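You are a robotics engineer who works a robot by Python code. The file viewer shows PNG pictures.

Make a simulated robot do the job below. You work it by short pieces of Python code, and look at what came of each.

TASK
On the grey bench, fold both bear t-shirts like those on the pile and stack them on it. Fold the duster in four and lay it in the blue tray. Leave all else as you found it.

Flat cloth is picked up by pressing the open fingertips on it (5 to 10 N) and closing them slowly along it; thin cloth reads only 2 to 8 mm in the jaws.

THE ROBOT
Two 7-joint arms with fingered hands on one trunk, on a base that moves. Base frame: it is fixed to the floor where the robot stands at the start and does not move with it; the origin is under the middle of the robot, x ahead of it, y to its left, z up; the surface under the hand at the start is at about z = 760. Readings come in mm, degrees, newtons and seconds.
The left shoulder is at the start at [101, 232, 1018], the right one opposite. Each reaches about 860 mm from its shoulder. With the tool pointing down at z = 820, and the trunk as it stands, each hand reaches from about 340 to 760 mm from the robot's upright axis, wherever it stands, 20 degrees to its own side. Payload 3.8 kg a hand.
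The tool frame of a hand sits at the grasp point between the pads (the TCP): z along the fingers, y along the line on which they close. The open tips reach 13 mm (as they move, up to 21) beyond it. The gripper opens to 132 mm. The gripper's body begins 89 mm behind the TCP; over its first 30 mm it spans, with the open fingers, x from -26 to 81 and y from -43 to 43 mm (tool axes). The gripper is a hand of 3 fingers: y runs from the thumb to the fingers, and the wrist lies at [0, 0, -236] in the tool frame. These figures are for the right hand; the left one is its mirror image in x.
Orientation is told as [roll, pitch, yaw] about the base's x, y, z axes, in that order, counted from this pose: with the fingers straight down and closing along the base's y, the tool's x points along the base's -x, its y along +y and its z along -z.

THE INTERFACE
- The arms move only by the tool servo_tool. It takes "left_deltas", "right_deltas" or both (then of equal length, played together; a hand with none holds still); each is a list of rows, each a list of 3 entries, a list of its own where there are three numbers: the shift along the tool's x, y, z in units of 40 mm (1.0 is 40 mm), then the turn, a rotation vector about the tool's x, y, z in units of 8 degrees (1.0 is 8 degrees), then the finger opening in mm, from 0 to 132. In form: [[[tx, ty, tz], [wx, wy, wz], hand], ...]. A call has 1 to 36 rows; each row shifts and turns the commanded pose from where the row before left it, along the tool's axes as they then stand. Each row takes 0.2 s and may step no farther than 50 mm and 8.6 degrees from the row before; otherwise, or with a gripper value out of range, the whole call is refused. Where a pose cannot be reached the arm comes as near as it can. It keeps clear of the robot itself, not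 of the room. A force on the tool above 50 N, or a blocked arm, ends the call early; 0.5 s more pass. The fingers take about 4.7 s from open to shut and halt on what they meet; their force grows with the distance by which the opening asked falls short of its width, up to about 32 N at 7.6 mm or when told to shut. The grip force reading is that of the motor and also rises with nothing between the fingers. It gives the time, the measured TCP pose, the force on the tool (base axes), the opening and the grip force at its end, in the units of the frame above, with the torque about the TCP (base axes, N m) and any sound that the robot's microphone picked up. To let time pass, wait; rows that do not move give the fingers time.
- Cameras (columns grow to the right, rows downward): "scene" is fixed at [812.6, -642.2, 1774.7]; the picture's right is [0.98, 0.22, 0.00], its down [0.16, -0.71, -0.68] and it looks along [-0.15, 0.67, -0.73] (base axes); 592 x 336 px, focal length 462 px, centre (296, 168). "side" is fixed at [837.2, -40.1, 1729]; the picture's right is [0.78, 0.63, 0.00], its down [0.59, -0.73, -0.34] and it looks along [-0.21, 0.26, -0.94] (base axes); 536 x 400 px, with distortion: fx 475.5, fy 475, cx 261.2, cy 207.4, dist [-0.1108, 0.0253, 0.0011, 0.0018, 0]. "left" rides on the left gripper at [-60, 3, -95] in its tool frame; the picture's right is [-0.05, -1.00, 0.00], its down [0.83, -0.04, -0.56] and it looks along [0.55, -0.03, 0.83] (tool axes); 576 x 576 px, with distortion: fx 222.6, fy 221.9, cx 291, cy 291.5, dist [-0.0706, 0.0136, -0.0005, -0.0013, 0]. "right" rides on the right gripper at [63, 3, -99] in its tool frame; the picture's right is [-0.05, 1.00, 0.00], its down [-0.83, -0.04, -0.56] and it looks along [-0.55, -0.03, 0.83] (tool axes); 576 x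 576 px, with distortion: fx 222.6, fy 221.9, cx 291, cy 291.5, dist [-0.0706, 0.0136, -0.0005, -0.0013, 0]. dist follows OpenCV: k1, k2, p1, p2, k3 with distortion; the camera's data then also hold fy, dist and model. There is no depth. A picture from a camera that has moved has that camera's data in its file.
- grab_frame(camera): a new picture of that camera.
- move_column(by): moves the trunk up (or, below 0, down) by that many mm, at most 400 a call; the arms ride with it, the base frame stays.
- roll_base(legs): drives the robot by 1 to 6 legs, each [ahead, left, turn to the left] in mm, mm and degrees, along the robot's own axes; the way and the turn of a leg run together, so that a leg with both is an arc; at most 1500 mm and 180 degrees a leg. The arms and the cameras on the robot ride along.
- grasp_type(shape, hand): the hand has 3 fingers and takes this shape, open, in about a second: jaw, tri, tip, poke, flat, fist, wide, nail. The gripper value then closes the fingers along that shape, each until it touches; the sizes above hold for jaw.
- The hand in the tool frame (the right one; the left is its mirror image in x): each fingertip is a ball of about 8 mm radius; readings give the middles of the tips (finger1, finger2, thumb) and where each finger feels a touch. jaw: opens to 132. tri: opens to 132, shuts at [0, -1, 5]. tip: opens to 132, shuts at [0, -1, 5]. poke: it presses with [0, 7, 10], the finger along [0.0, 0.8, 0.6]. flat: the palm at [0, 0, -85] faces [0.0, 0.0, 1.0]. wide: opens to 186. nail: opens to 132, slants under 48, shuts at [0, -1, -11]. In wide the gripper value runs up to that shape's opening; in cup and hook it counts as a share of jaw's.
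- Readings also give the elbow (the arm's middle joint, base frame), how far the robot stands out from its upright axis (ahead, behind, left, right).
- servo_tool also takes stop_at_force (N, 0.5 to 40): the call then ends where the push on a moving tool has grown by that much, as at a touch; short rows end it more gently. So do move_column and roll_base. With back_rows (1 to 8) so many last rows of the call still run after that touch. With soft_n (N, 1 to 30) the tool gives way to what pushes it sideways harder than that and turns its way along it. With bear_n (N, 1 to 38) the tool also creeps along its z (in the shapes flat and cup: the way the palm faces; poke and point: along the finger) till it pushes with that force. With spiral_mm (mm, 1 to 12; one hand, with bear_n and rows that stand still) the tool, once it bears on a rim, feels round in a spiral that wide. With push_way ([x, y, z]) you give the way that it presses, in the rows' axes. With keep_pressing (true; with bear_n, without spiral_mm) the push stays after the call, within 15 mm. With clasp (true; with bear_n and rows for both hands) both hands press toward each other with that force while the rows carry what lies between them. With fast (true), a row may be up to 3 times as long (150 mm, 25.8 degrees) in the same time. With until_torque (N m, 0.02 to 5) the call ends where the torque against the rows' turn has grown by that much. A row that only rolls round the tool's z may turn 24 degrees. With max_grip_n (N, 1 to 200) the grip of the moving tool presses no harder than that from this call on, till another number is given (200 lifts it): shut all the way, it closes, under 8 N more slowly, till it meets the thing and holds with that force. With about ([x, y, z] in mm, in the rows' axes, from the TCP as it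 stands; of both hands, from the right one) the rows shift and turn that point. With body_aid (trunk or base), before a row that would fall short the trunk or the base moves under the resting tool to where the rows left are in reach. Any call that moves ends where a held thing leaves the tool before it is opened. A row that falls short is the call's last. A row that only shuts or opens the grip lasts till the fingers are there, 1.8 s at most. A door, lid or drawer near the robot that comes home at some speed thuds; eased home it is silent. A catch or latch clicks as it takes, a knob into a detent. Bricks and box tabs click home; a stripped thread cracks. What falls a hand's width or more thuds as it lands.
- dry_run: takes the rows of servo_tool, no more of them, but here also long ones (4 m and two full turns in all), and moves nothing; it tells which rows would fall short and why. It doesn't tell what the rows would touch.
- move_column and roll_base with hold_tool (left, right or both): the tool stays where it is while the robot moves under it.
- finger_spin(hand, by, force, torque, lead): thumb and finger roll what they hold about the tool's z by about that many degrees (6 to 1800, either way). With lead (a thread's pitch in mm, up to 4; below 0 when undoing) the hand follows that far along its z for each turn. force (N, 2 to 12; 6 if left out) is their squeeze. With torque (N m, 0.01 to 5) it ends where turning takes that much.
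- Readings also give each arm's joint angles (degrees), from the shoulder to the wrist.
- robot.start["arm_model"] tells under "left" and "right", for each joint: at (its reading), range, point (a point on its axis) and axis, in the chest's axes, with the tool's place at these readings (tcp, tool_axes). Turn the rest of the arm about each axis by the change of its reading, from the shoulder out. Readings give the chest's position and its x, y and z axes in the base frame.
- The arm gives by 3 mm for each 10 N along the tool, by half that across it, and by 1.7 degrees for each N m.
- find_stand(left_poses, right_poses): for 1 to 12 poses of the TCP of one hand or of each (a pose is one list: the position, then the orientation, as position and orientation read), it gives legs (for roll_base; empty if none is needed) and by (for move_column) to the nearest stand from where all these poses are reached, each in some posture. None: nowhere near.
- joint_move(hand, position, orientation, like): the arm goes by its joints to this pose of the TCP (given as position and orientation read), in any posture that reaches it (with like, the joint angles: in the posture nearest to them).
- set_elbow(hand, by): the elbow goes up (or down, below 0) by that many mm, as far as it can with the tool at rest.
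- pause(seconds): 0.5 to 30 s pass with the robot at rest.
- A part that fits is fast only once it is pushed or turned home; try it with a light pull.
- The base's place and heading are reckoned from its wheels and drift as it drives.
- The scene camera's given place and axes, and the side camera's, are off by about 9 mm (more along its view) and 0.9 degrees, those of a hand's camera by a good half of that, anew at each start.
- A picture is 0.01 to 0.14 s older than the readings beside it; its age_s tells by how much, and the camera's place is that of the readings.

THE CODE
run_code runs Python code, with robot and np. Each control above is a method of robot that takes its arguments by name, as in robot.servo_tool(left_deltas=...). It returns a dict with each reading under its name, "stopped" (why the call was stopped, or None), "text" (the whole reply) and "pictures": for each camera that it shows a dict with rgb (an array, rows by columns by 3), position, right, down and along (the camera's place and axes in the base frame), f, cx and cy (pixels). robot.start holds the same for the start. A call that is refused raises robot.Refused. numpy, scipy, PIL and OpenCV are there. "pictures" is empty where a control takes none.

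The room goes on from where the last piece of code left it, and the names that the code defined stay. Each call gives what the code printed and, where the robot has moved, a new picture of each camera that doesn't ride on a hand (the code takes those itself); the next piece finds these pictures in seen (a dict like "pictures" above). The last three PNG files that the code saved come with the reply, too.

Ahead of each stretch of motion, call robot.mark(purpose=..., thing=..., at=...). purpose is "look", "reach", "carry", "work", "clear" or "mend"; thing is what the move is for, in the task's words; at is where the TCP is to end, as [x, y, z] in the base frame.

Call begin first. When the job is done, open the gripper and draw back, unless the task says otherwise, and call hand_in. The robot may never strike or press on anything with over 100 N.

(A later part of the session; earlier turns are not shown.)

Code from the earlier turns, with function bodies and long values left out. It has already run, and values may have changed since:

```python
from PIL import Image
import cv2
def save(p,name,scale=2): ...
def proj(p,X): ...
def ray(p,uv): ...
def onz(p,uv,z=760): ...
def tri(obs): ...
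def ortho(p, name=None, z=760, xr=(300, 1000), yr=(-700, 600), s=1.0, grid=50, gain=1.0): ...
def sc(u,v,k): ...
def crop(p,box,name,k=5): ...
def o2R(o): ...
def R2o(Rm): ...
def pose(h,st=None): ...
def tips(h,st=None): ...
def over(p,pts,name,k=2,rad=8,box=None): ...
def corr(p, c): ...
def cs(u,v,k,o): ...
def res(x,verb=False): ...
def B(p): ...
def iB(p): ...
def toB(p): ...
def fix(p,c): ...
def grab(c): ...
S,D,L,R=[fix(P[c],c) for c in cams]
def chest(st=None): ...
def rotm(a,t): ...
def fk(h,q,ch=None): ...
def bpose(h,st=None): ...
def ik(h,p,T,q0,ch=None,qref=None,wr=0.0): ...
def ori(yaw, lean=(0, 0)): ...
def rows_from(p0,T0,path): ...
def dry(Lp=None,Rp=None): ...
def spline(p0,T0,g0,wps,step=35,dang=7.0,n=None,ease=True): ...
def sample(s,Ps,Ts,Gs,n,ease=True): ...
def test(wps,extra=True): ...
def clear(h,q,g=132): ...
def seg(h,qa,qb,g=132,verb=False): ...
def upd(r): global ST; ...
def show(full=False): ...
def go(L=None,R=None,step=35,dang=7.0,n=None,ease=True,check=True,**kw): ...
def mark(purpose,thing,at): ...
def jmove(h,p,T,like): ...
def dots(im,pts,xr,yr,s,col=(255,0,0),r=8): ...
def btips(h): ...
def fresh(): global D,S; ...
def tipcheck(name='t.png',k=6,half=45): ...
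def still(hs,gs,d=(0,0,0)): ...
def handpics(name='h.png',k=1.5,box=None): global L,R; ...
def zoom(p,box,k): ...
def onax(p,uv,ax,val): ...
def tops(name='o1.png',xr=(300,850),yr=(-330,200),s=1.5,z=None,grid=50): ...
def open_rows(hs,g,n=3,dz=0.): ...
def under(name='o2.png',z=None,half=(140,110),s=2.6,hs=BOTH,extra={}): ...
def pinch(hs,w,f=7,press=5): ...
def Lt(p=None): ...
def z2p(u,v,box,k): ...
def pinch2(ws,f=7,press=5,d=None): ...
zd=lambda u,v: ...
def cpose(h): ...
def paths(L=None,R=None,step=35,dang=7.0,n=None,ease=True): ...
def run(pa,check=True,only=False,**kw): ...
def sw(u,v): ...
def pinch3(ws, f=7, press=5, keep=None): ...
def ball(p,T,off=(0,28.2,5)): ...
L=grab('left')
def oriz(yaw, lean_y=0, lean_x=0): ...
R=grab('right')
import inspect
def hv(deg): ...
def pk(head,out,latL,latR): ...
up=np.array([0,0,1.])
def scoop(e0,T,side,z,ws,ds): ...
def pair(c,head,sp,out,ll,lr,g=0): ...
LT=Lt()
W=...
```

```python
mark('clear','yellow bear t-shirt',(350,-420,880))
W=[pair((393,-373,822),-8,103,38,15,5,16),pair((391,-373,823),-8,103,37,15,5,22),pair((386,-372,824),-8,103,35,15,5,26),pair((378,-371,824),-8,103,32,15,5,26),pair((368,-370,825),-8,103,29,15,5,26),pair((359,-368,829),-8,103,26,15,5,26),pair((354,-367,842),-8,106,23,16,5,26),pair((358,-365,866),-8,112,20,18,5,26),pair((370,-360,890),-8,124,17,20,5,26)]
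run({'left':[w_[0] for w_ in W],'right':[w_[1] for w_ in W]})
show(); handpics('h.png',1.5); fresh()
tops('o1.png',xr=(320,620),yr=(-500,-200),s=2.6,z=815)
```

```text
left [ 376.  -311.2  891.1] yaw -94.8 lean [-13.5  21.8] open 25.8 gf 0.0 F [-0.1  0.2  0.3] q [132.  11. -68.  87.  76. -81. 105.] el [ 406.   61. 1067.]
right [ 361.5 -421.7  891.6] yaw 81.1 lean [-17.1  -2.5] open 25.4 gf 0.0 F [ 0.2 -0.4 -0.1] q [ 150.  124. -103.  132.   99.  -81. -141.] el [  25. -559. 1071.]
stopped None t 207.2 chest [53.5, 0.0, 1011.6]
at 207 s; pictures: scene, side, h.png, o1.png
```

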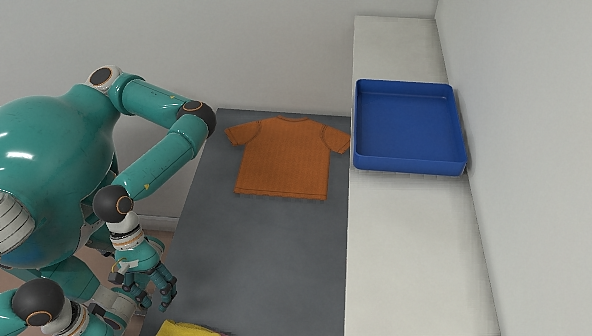

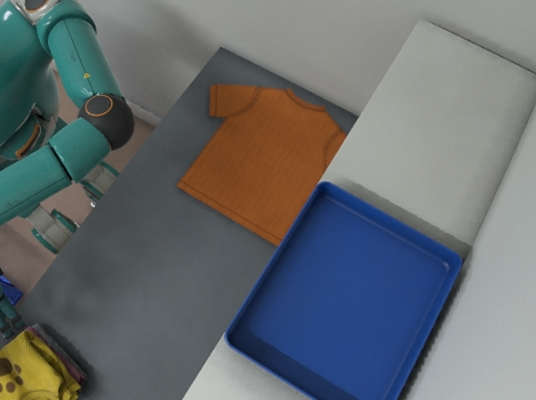

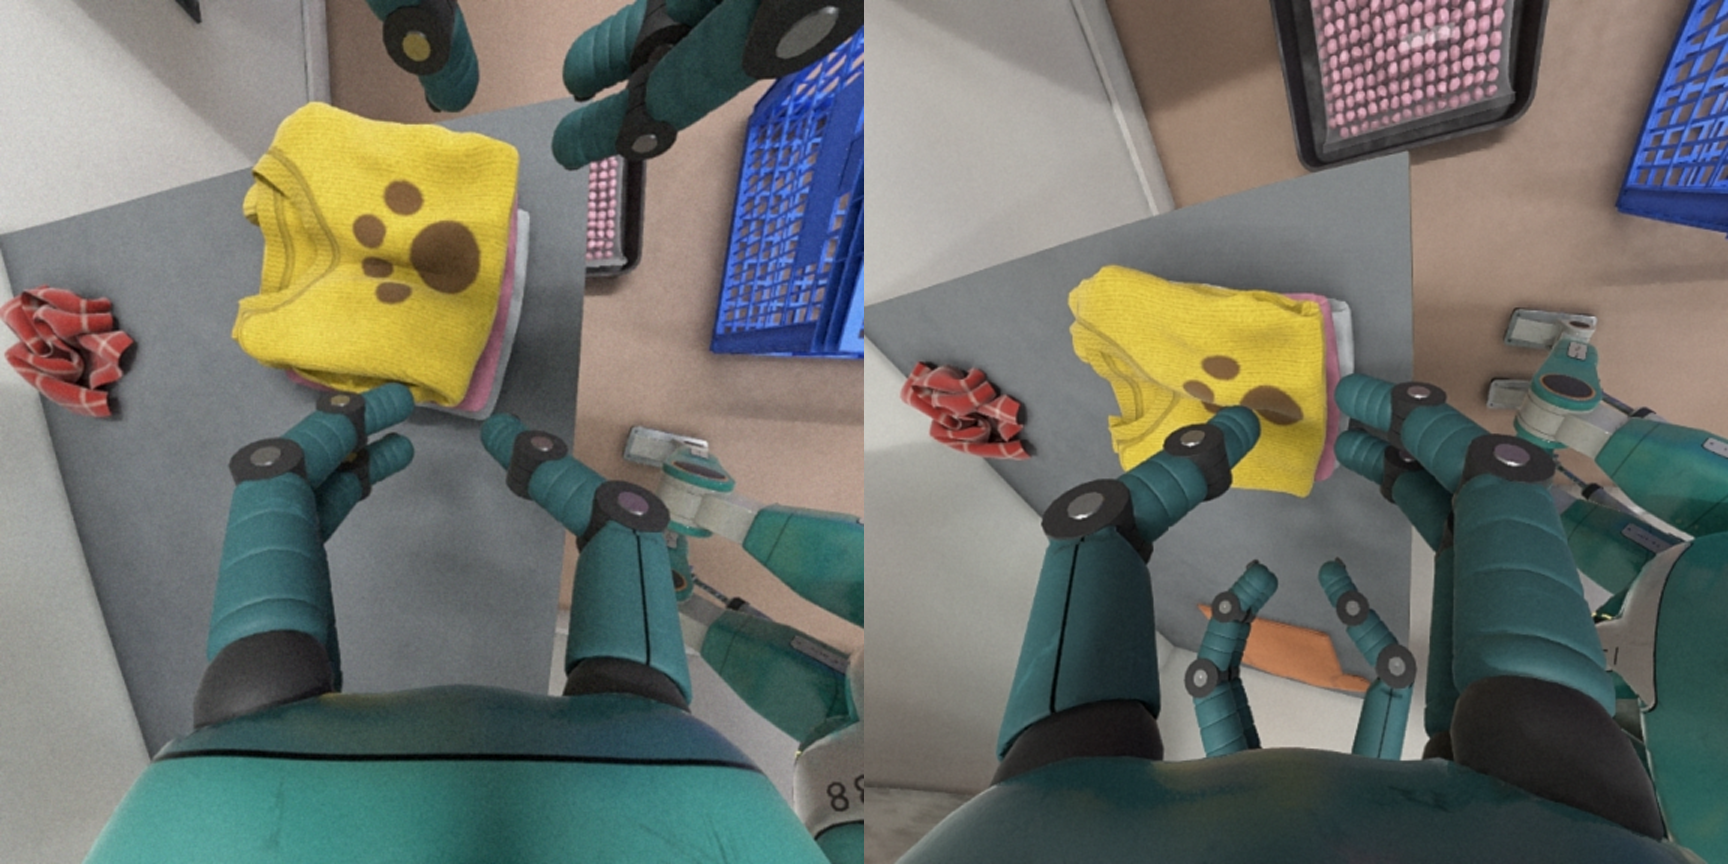

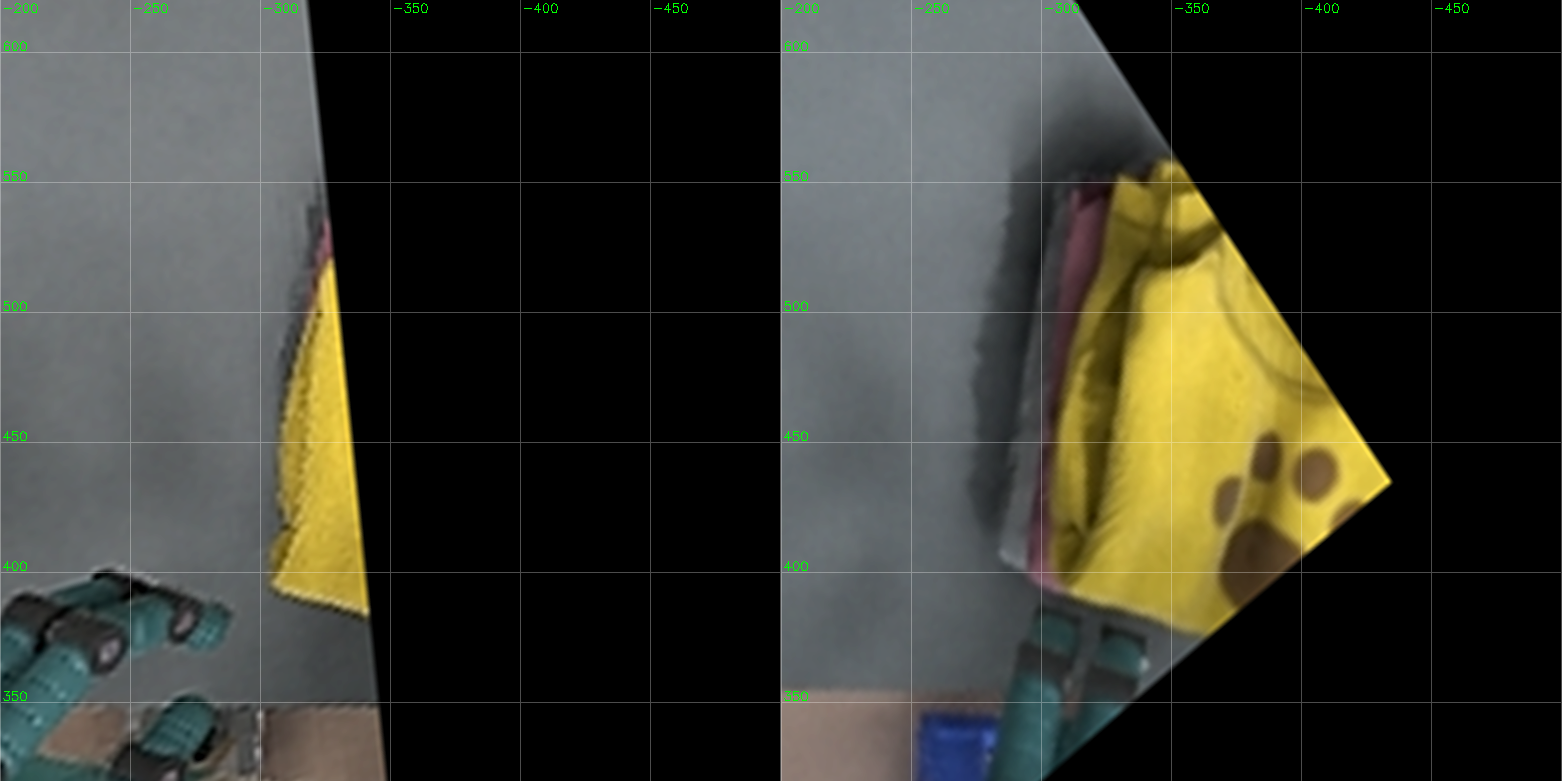

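```python
LT=Lt()
def tr2(l,r,k=1.5,ox=864): 
    X,err=tri([(LT,np.array(l)/k),(R,(np.array(r)-[ox,0])/k)]); return X.round(),err
for n,l,r in [('toe1',(402,197),(1219,367)),('toe2',(368,231),(1198,392)),('pad',(445,257),(1272,405)),('shR',(315,104),(1108,266)),('nearR',(513,142),(1318,310)),('nearL',(462,402),(1308,495)),('collar front',(335,262),(1172,410)),('collar tip R',(255,170),(1073,330)),('collar tip L',(238,300),(1108,425))]:
    print(n,*tr2(l,r))
# side camera with left
for n,l,d in [('toe1',(402,197),(435,-0))]: pass
Image.fromarray(np.hstack([zoom(L,(130,50,380,300),3.6),zoom(R,(110,140,360,390),3.6)])).save('z.png')
```

```text
toe1 [ 420. -421.  832.] [array([-7.2, -3. ]), array([7.4, 0.2])]
toe2 [ 441. -406.  832.] [array([-6.6, -2.7]), array([ 6.5, -0.1])]
pad [ 400. -389.  823.] [array([-6.8, -2.1]), array([6.5, 0.5])]
shR [ 469. -481.  828.] [array([-5.1, -3.2]), array([6. , 0.3])]
nearR [ 363. -442.  821.] [array([-7.4, -1.9]), array([8. , 0.9])]
nearL [ 393. -308.  820.] [array([-6.4, -1.6]), array([5.2, 0.8])]
collar front [ 465. -393.  832.] [array([-8.2, -3.3]), array([ 7.8, -0.3])]
collar tip R [ 512. -453.  833.] [array([-6.1, -3.4]), array([ 6.4, -0.2])]
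collar tip L [ 539. -379.  829.] [array([-4.8, -1.6]), array([ 4.2, -0.6])]
at 207 s; pictures: z.png
```

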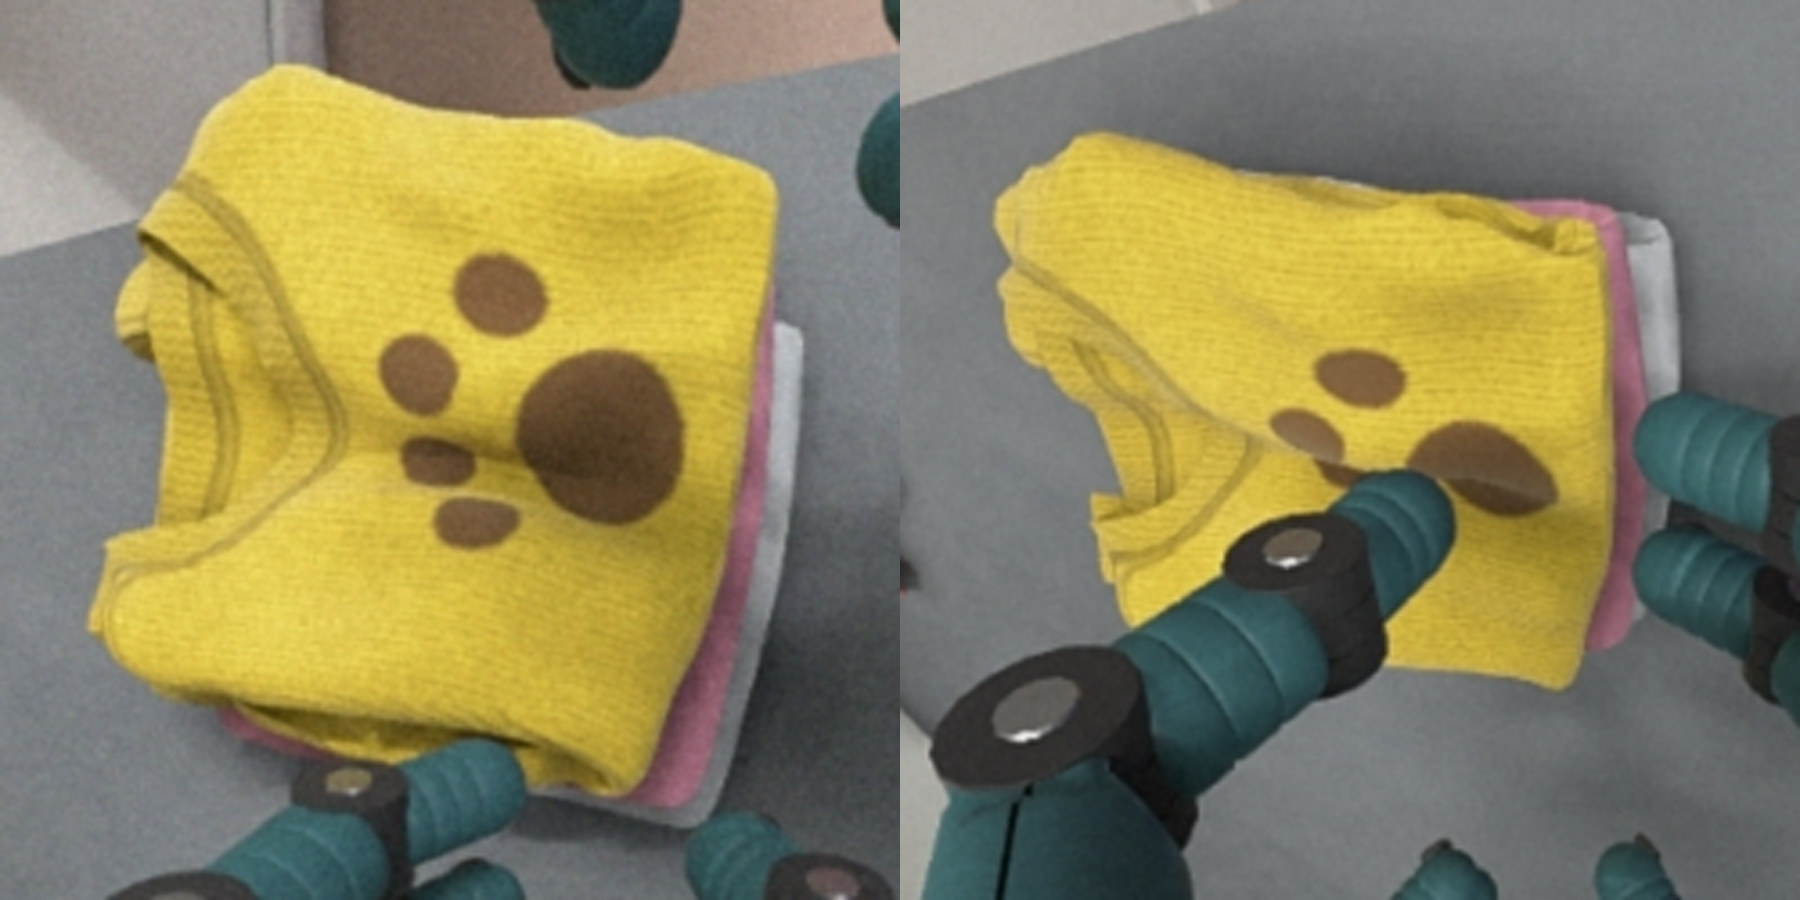

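```python
mark('work','yellow bear t-shirt',(458,-393,828))
Ts=ori(-12,(-6,0))
go(L=[(np.array([500,-170,880.]),ori(-92,(-6,10)),28),(np.array([640,40,860.]),ori(-90,(-3,2)),28),(np.array([690,114,835.]),ori(-90),28)],
   R=[(np.array([420,-405,885.]),ori(30,(-10,0)),38),(np.array([456,-395,862.]),ori(-6,(-6,0)),46),(np.array([458,-394,842.]),Ts,46)])
ey=hv(78)
c=np.array([458,-394,0.])
P=[(c+up*834,Ts,46),(c+up*829,Ts,46),(c+up*827,Ts,46)]+[(c+up*827+ey*d*0.8,Ts,46+2*d) for d in (2.5,5,7.5,10)]+[(c+up*827+ey*8,Ts,66)]
r=run({'right':P},stop_at_force=8); show()
handpics('h.png',1.5); fresh(); tops('o1.png',xr=(320,620),yr=(-500,-200),s=2.6,z=815)
```

```text
left [689.3 114.2 835.1] yaw -89.9 lean [-0.1 -0.1] open 26.5 gf 0.1 F [-0.2  0.1  0.3] q [118.  50. -69.  57.  89. -97.  41.] el [ 445.  284. 1036.]
right [ 459.7 -386.7  828.4] yaw -12.0 lean [-6.2 -0.3] open 63.8 gf 13.0 F [ 0.6 -0.5  1.6] q [ 139.   95. -108.  113.  101.  -73.  -42.] el [ 178. -533. 1116.]
stopped None t 213.8 chest [53.5, 0.1, 1009.7]
at 214 s; pictures: scene, side, h.png, o1.png
```

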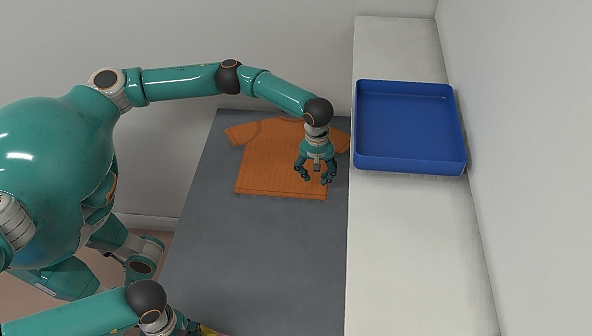

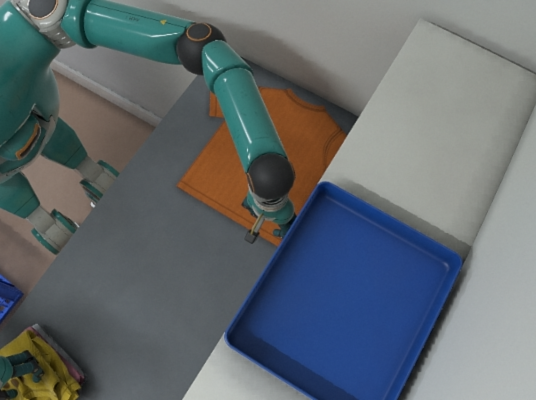

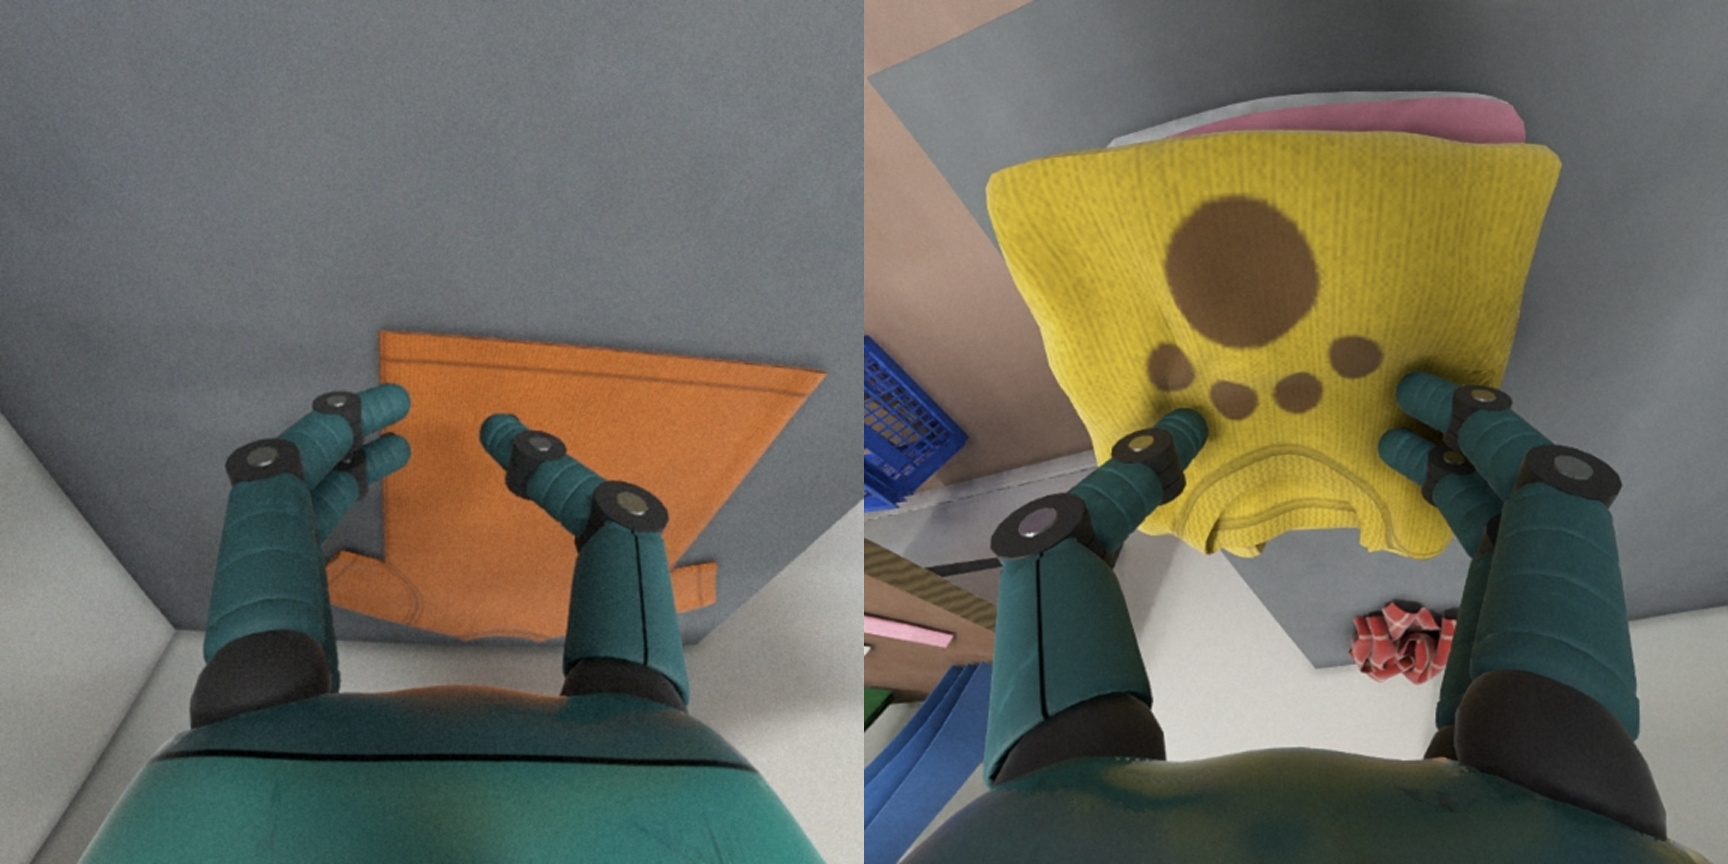

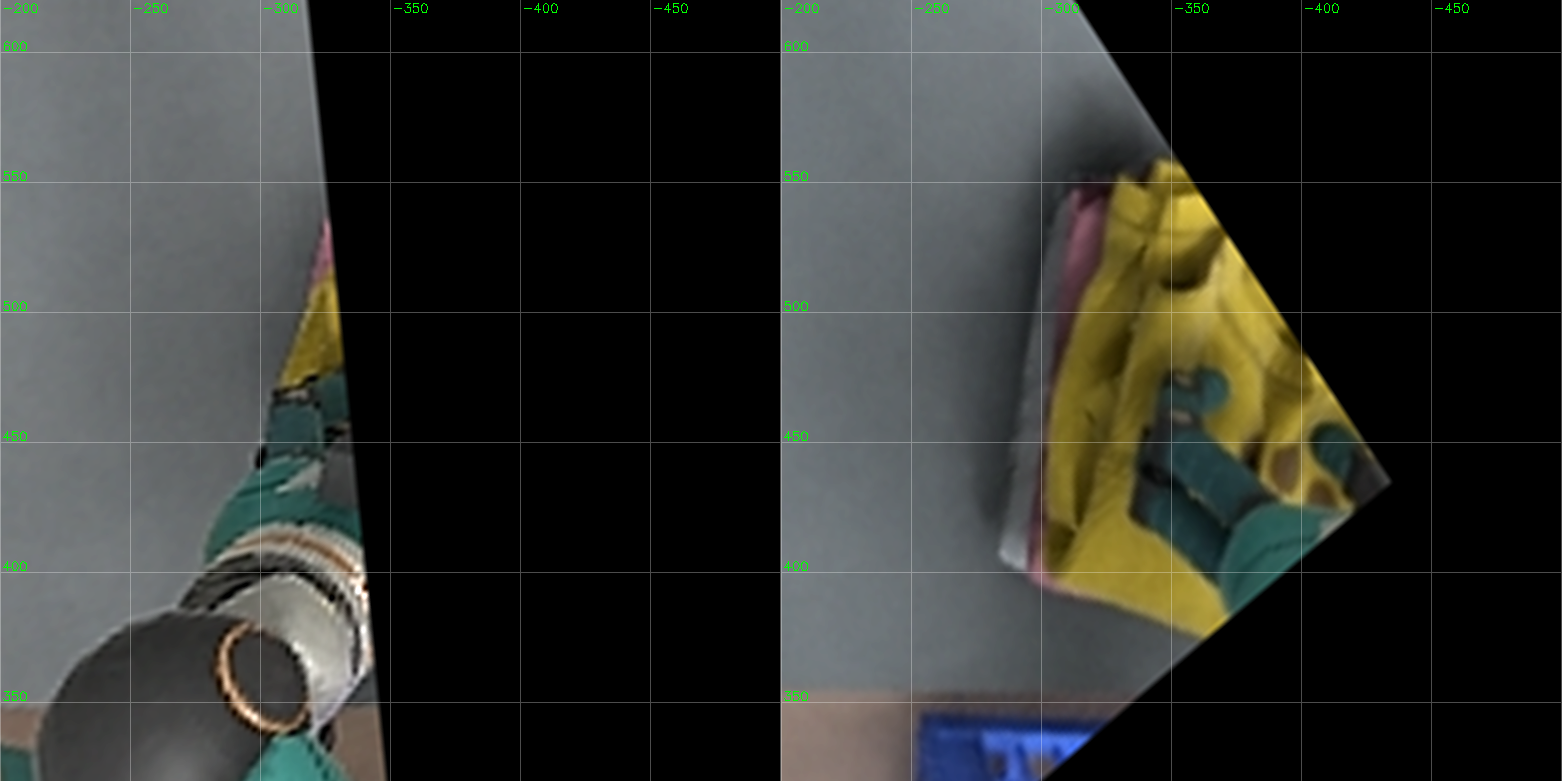

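```python
T90=ori(-90)
print(dry([((690,119,830),T90,30),((690,119,790),T90,30),((690,119,777),T90,30),((677,119,777),T90,0)],[((465,-340,900),ori(-25,(-4,0)),50),((487,131,790),T90,30),((487,131,777),T90,30),((500,131,777),T90,0)]))
mark('reach','orange bear t-shirt',(487,131,790))
go(R=[(np.array([460,-385,858.]),Ts,64),(np.array([464,-345,900.]),ori(-22,(-4,0)),55)])
R=grab('right'); Rp=R
go(L=[(np.array([690,117,825.]),T90,30),(np.array([690,119,805.]),T90,30)],R=[(np.array([478,-20,880.]),ori(-70,(-1,-2)),36),(np.array([487,128,805.]),T90,30)],step=40)
show(); handpics('h.png',1.5); fresh(); under('o2.png',z=764,half=(90,90),s=4)
Image.fromarray(np.hstack([ortho(Rp,None,z=818,xr=(330,600),yr=(-520,-250),s=3,grid=25),zoom(Rp,(100,130,400,400),3)])).save('o1.png')
```

```text
every row is in reach
left [689.4 118.7 805.2] yaw -89.9 lean [-0.1 -0. ] open 28.9 gf 0.1 F [0.  0.4 0.1] q [115.  50. -69.  58.  88. -94.  41.] el [ 445.  290. 1020.]
right [484.6 128.9 807. ] yaw -89.8 lean [-0.1 -0.3] open 29.2 gf 0.1 F [0.4 0.5 0.1] q [ 148.   10. -106.   65.  126.  -70.   68.] el [ 357. -131. 1125.]
stopped None t 219.1 chest [53.8, -0.0, 1009.0]
at 219 s; pictures: scene, side, h.png, o2.png, o1.png
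```

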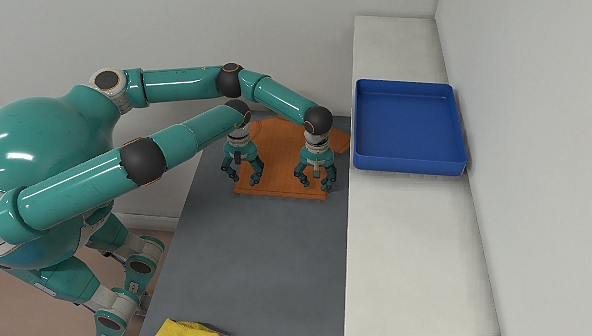

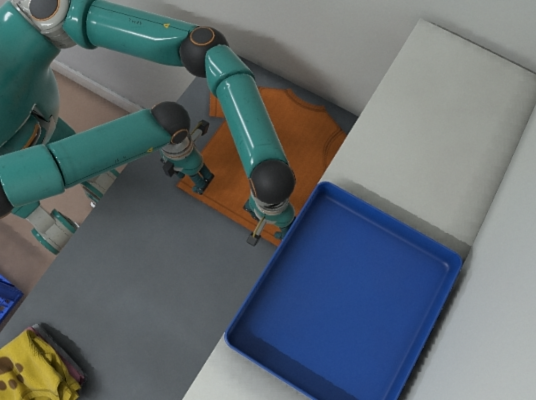

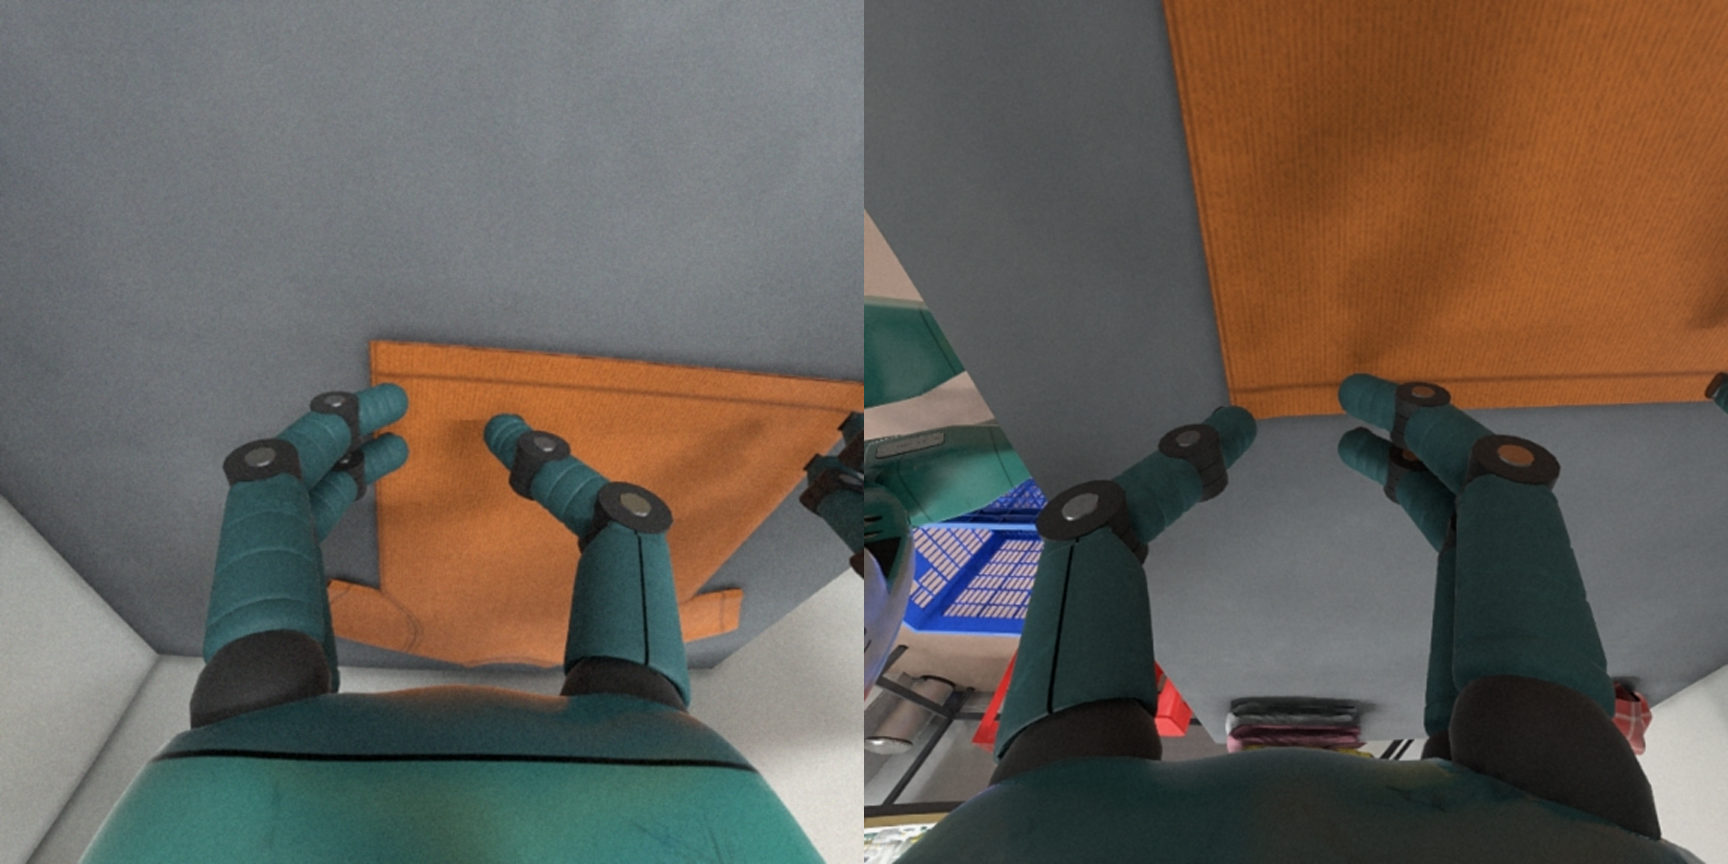

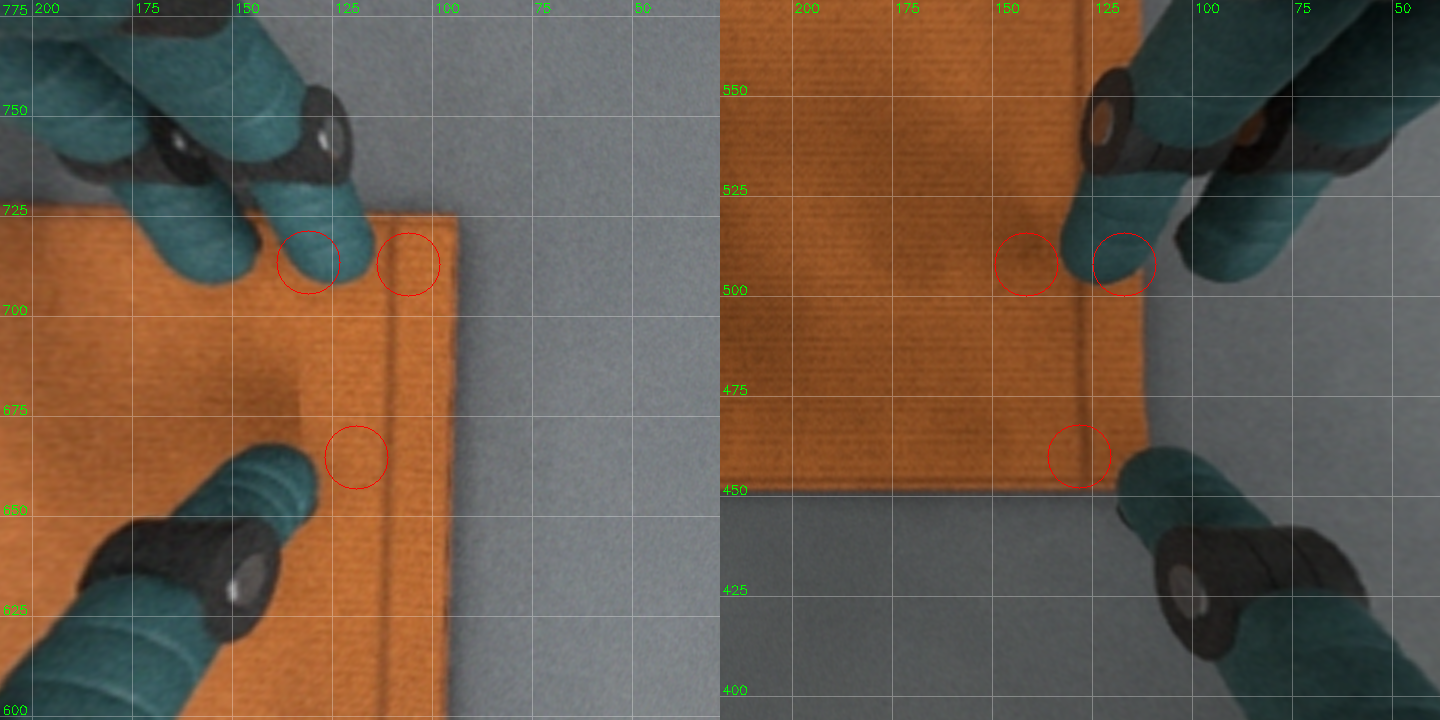

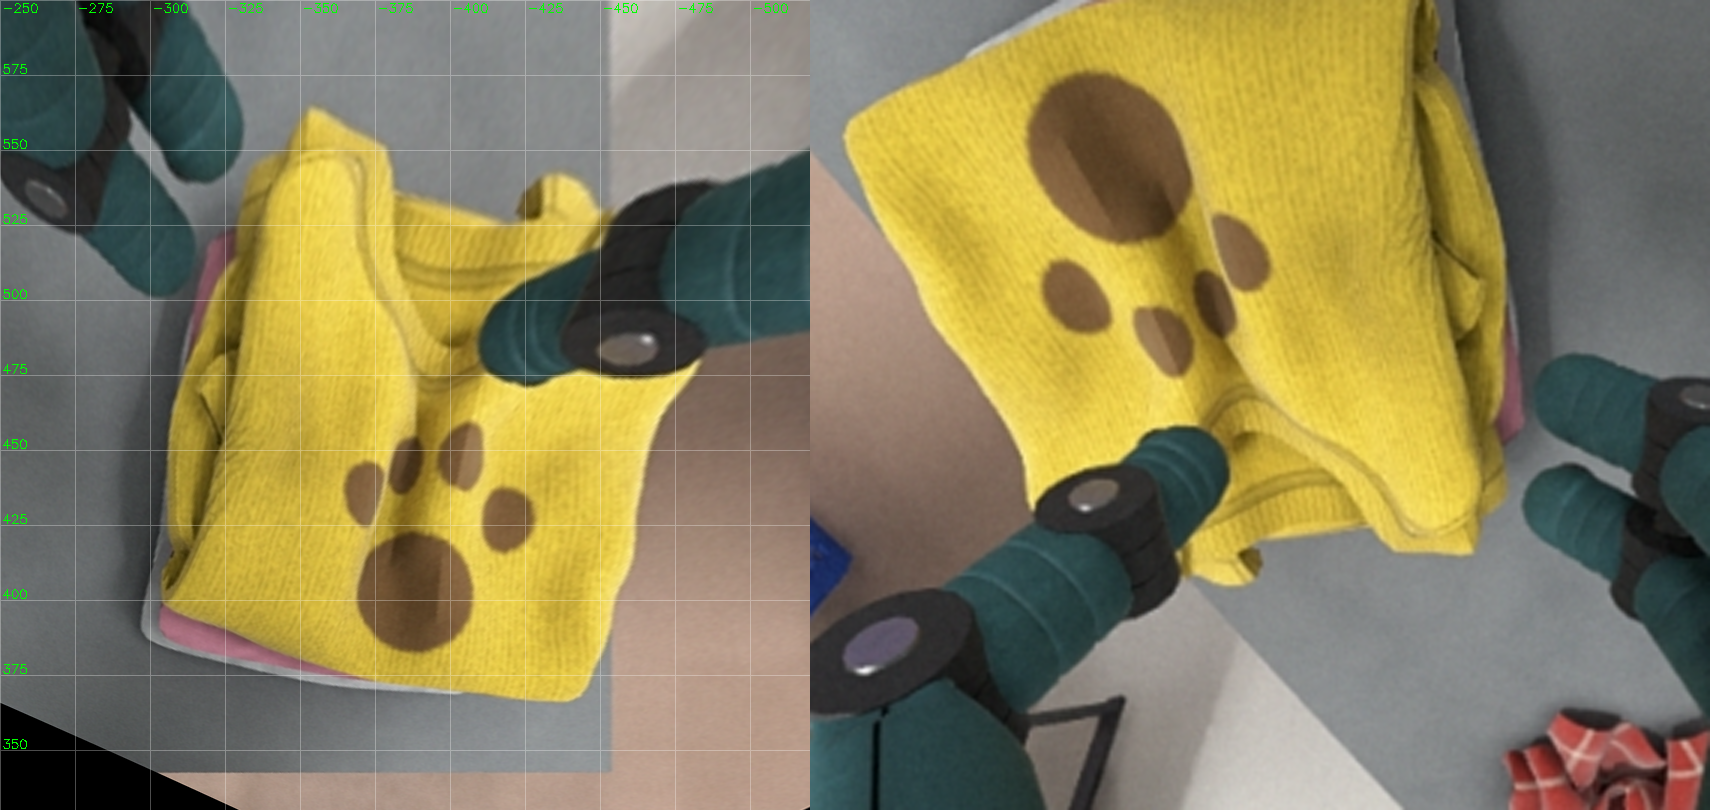

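```python
go(L=[(np.array([693.5,115,784.]),T90,30)],R=[(np.array([484,132,784.]),T90,30)],step=12)
pinch3({'left':30,'right':30},f=6,press=5,keep={'left':(-1,0,0),'right':(1,0,0)})
show(); handpics('h.png',1.5); fresh(); tops('o1.png',xr=(350,850),yr=(50,480),s=1.9)
```

```text
left [682.3 115.2 774.5] yaw -90.1 lean [-0.1  0.3] open 6.2 gf 32.6 F [3.3 0.5 6.8] q [111.  50. -68.  61.  87. -92.  42.] el [ 444.  296. 1003.]
right [496.8 132.1 770.7] yaw -89.9 lean [0.1 0.1] open 10.2 gf 31.5 F [-1.6 -0.3  6.9] q [ 143.    6. -107.   59.  124.  -70.   66.] el [ 362. -119. 1093.]
stopped None t 222.9 chest [53.1, -0.3, 1009.3]
at 224 s; pictures: scene, side, h.png, o1.png
```

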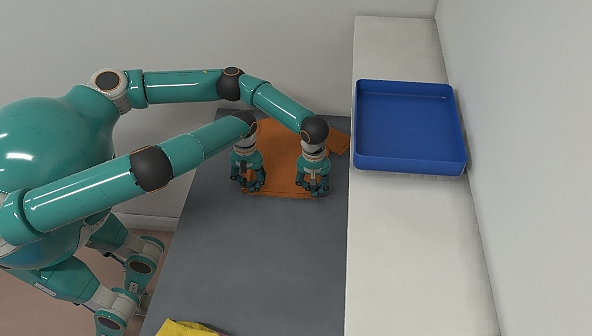

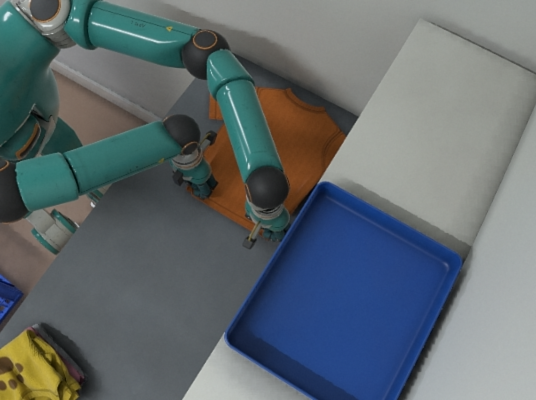

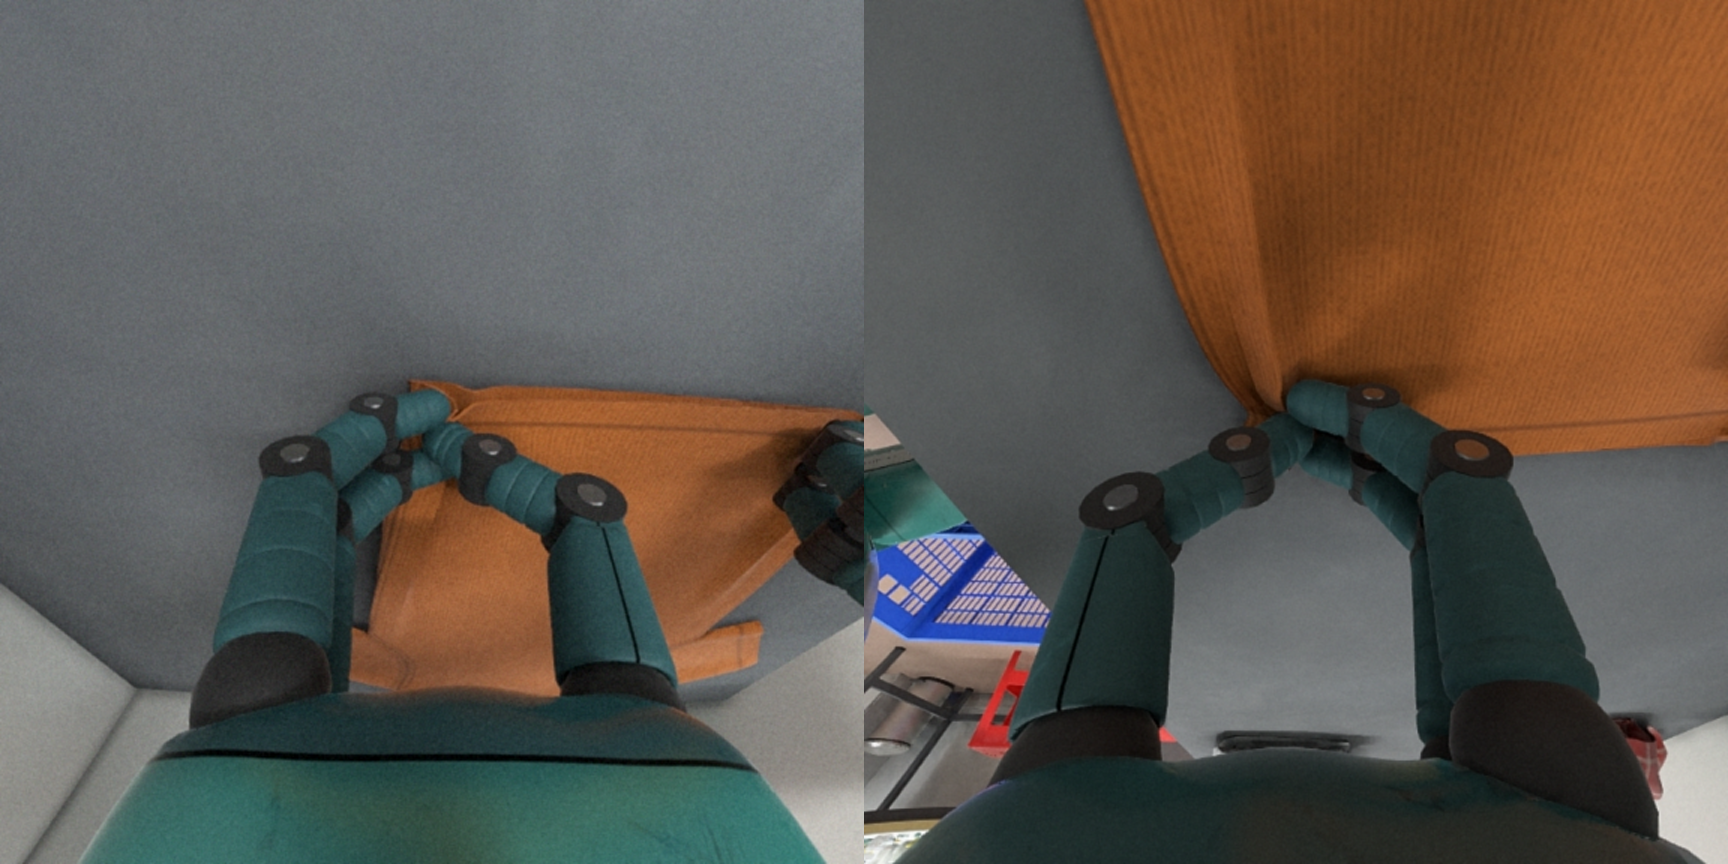

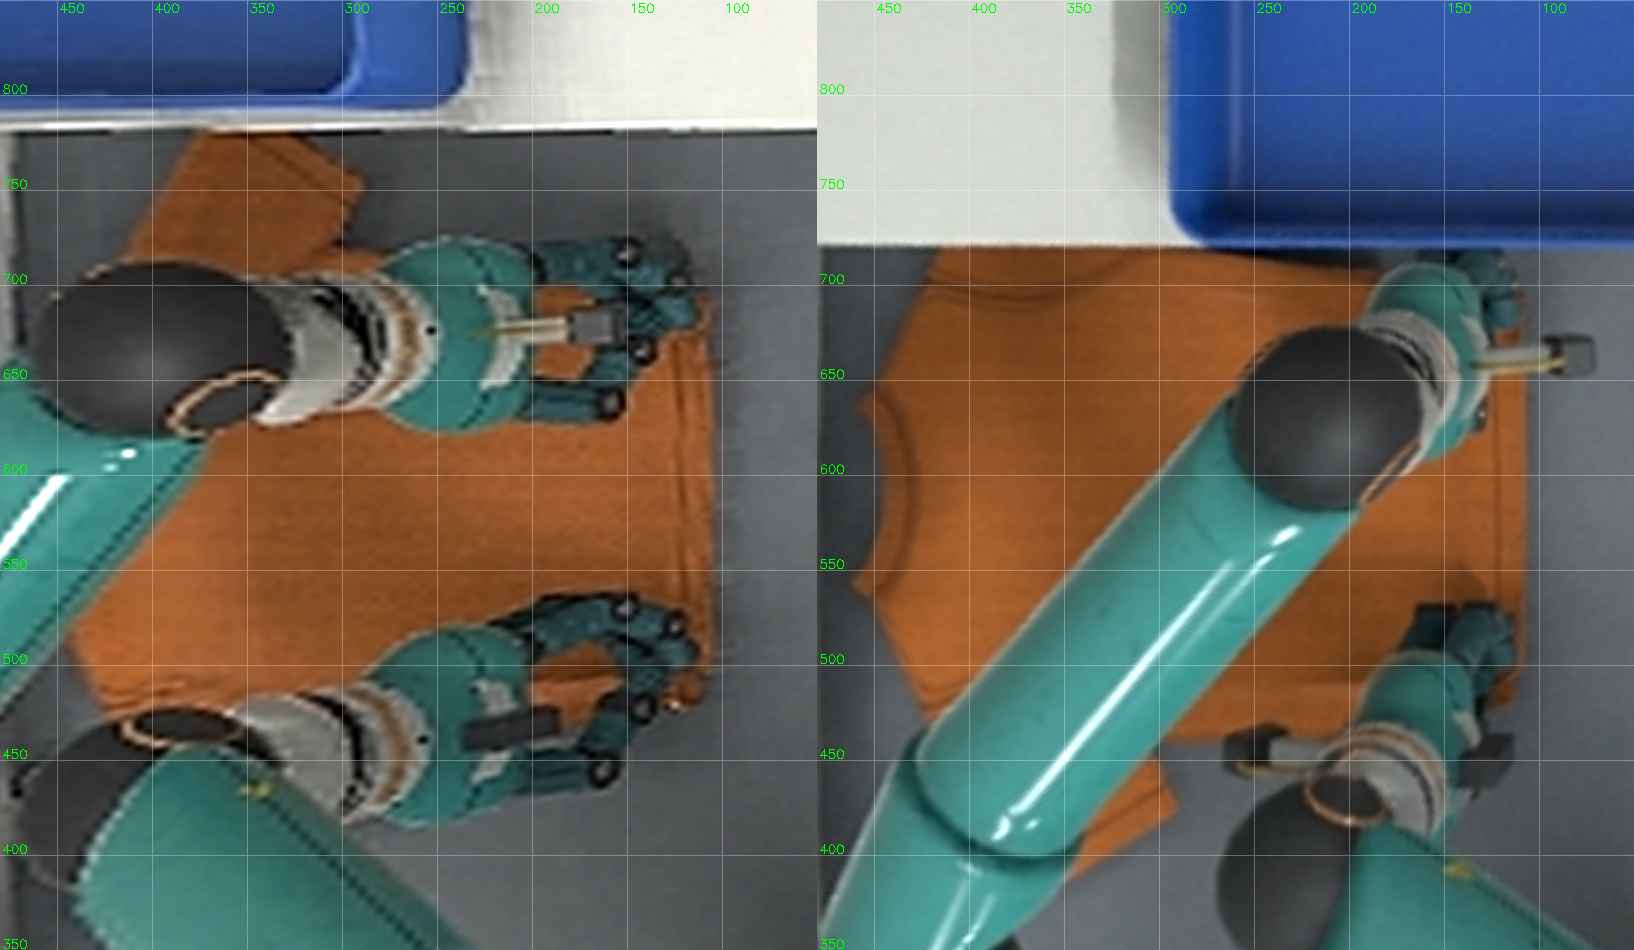

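```python
mark('carry','orange bear t-shirt',(469,-188,786))
pl=bpose('left')[0]; pr=bpose('right')[0]
def dz(p,d,z): q=p+np.array([d[0],d[1],0.]); q[2]=z; return q
go(L=[(dz(pl,(-1,-10),787),T90,0),(dz(pl,(-12,-130),790),T90,0)],R=[(dz(pr,(-1,-10),784),T90,0),(dz(pr,(-12,-130),787),T90,0)],step=20)
show(); handpics('h.png',1.5); fresh(); tops('o1.png',xr=(330,830),yr=(-60,400),s=1.9)
```

```text
left [670.  -14.7 788.1] yaw -90.2 lean [ 0.3 -0.3] open 0.0 gf 31.8 F [-0.2  0.6 -0.1] q [118.  32. -68.  47.  85. -94.  48.] el [ 450.  185. 1008.]
right [485.    1.7 786.7] yaw -90.3 lean [-0.1 -0.1] open 6.4 gf 32.3 F [0.6 0.6 0. ] q [ 147.   30. -111.   90.  119.  -62.   70.] el [ 368. -244. 1149.]
stopped None t 226.0 chest [54.0, -0.0, 1008.2]
at 226 s; pictures: scene, side, h.png, o1.png
```

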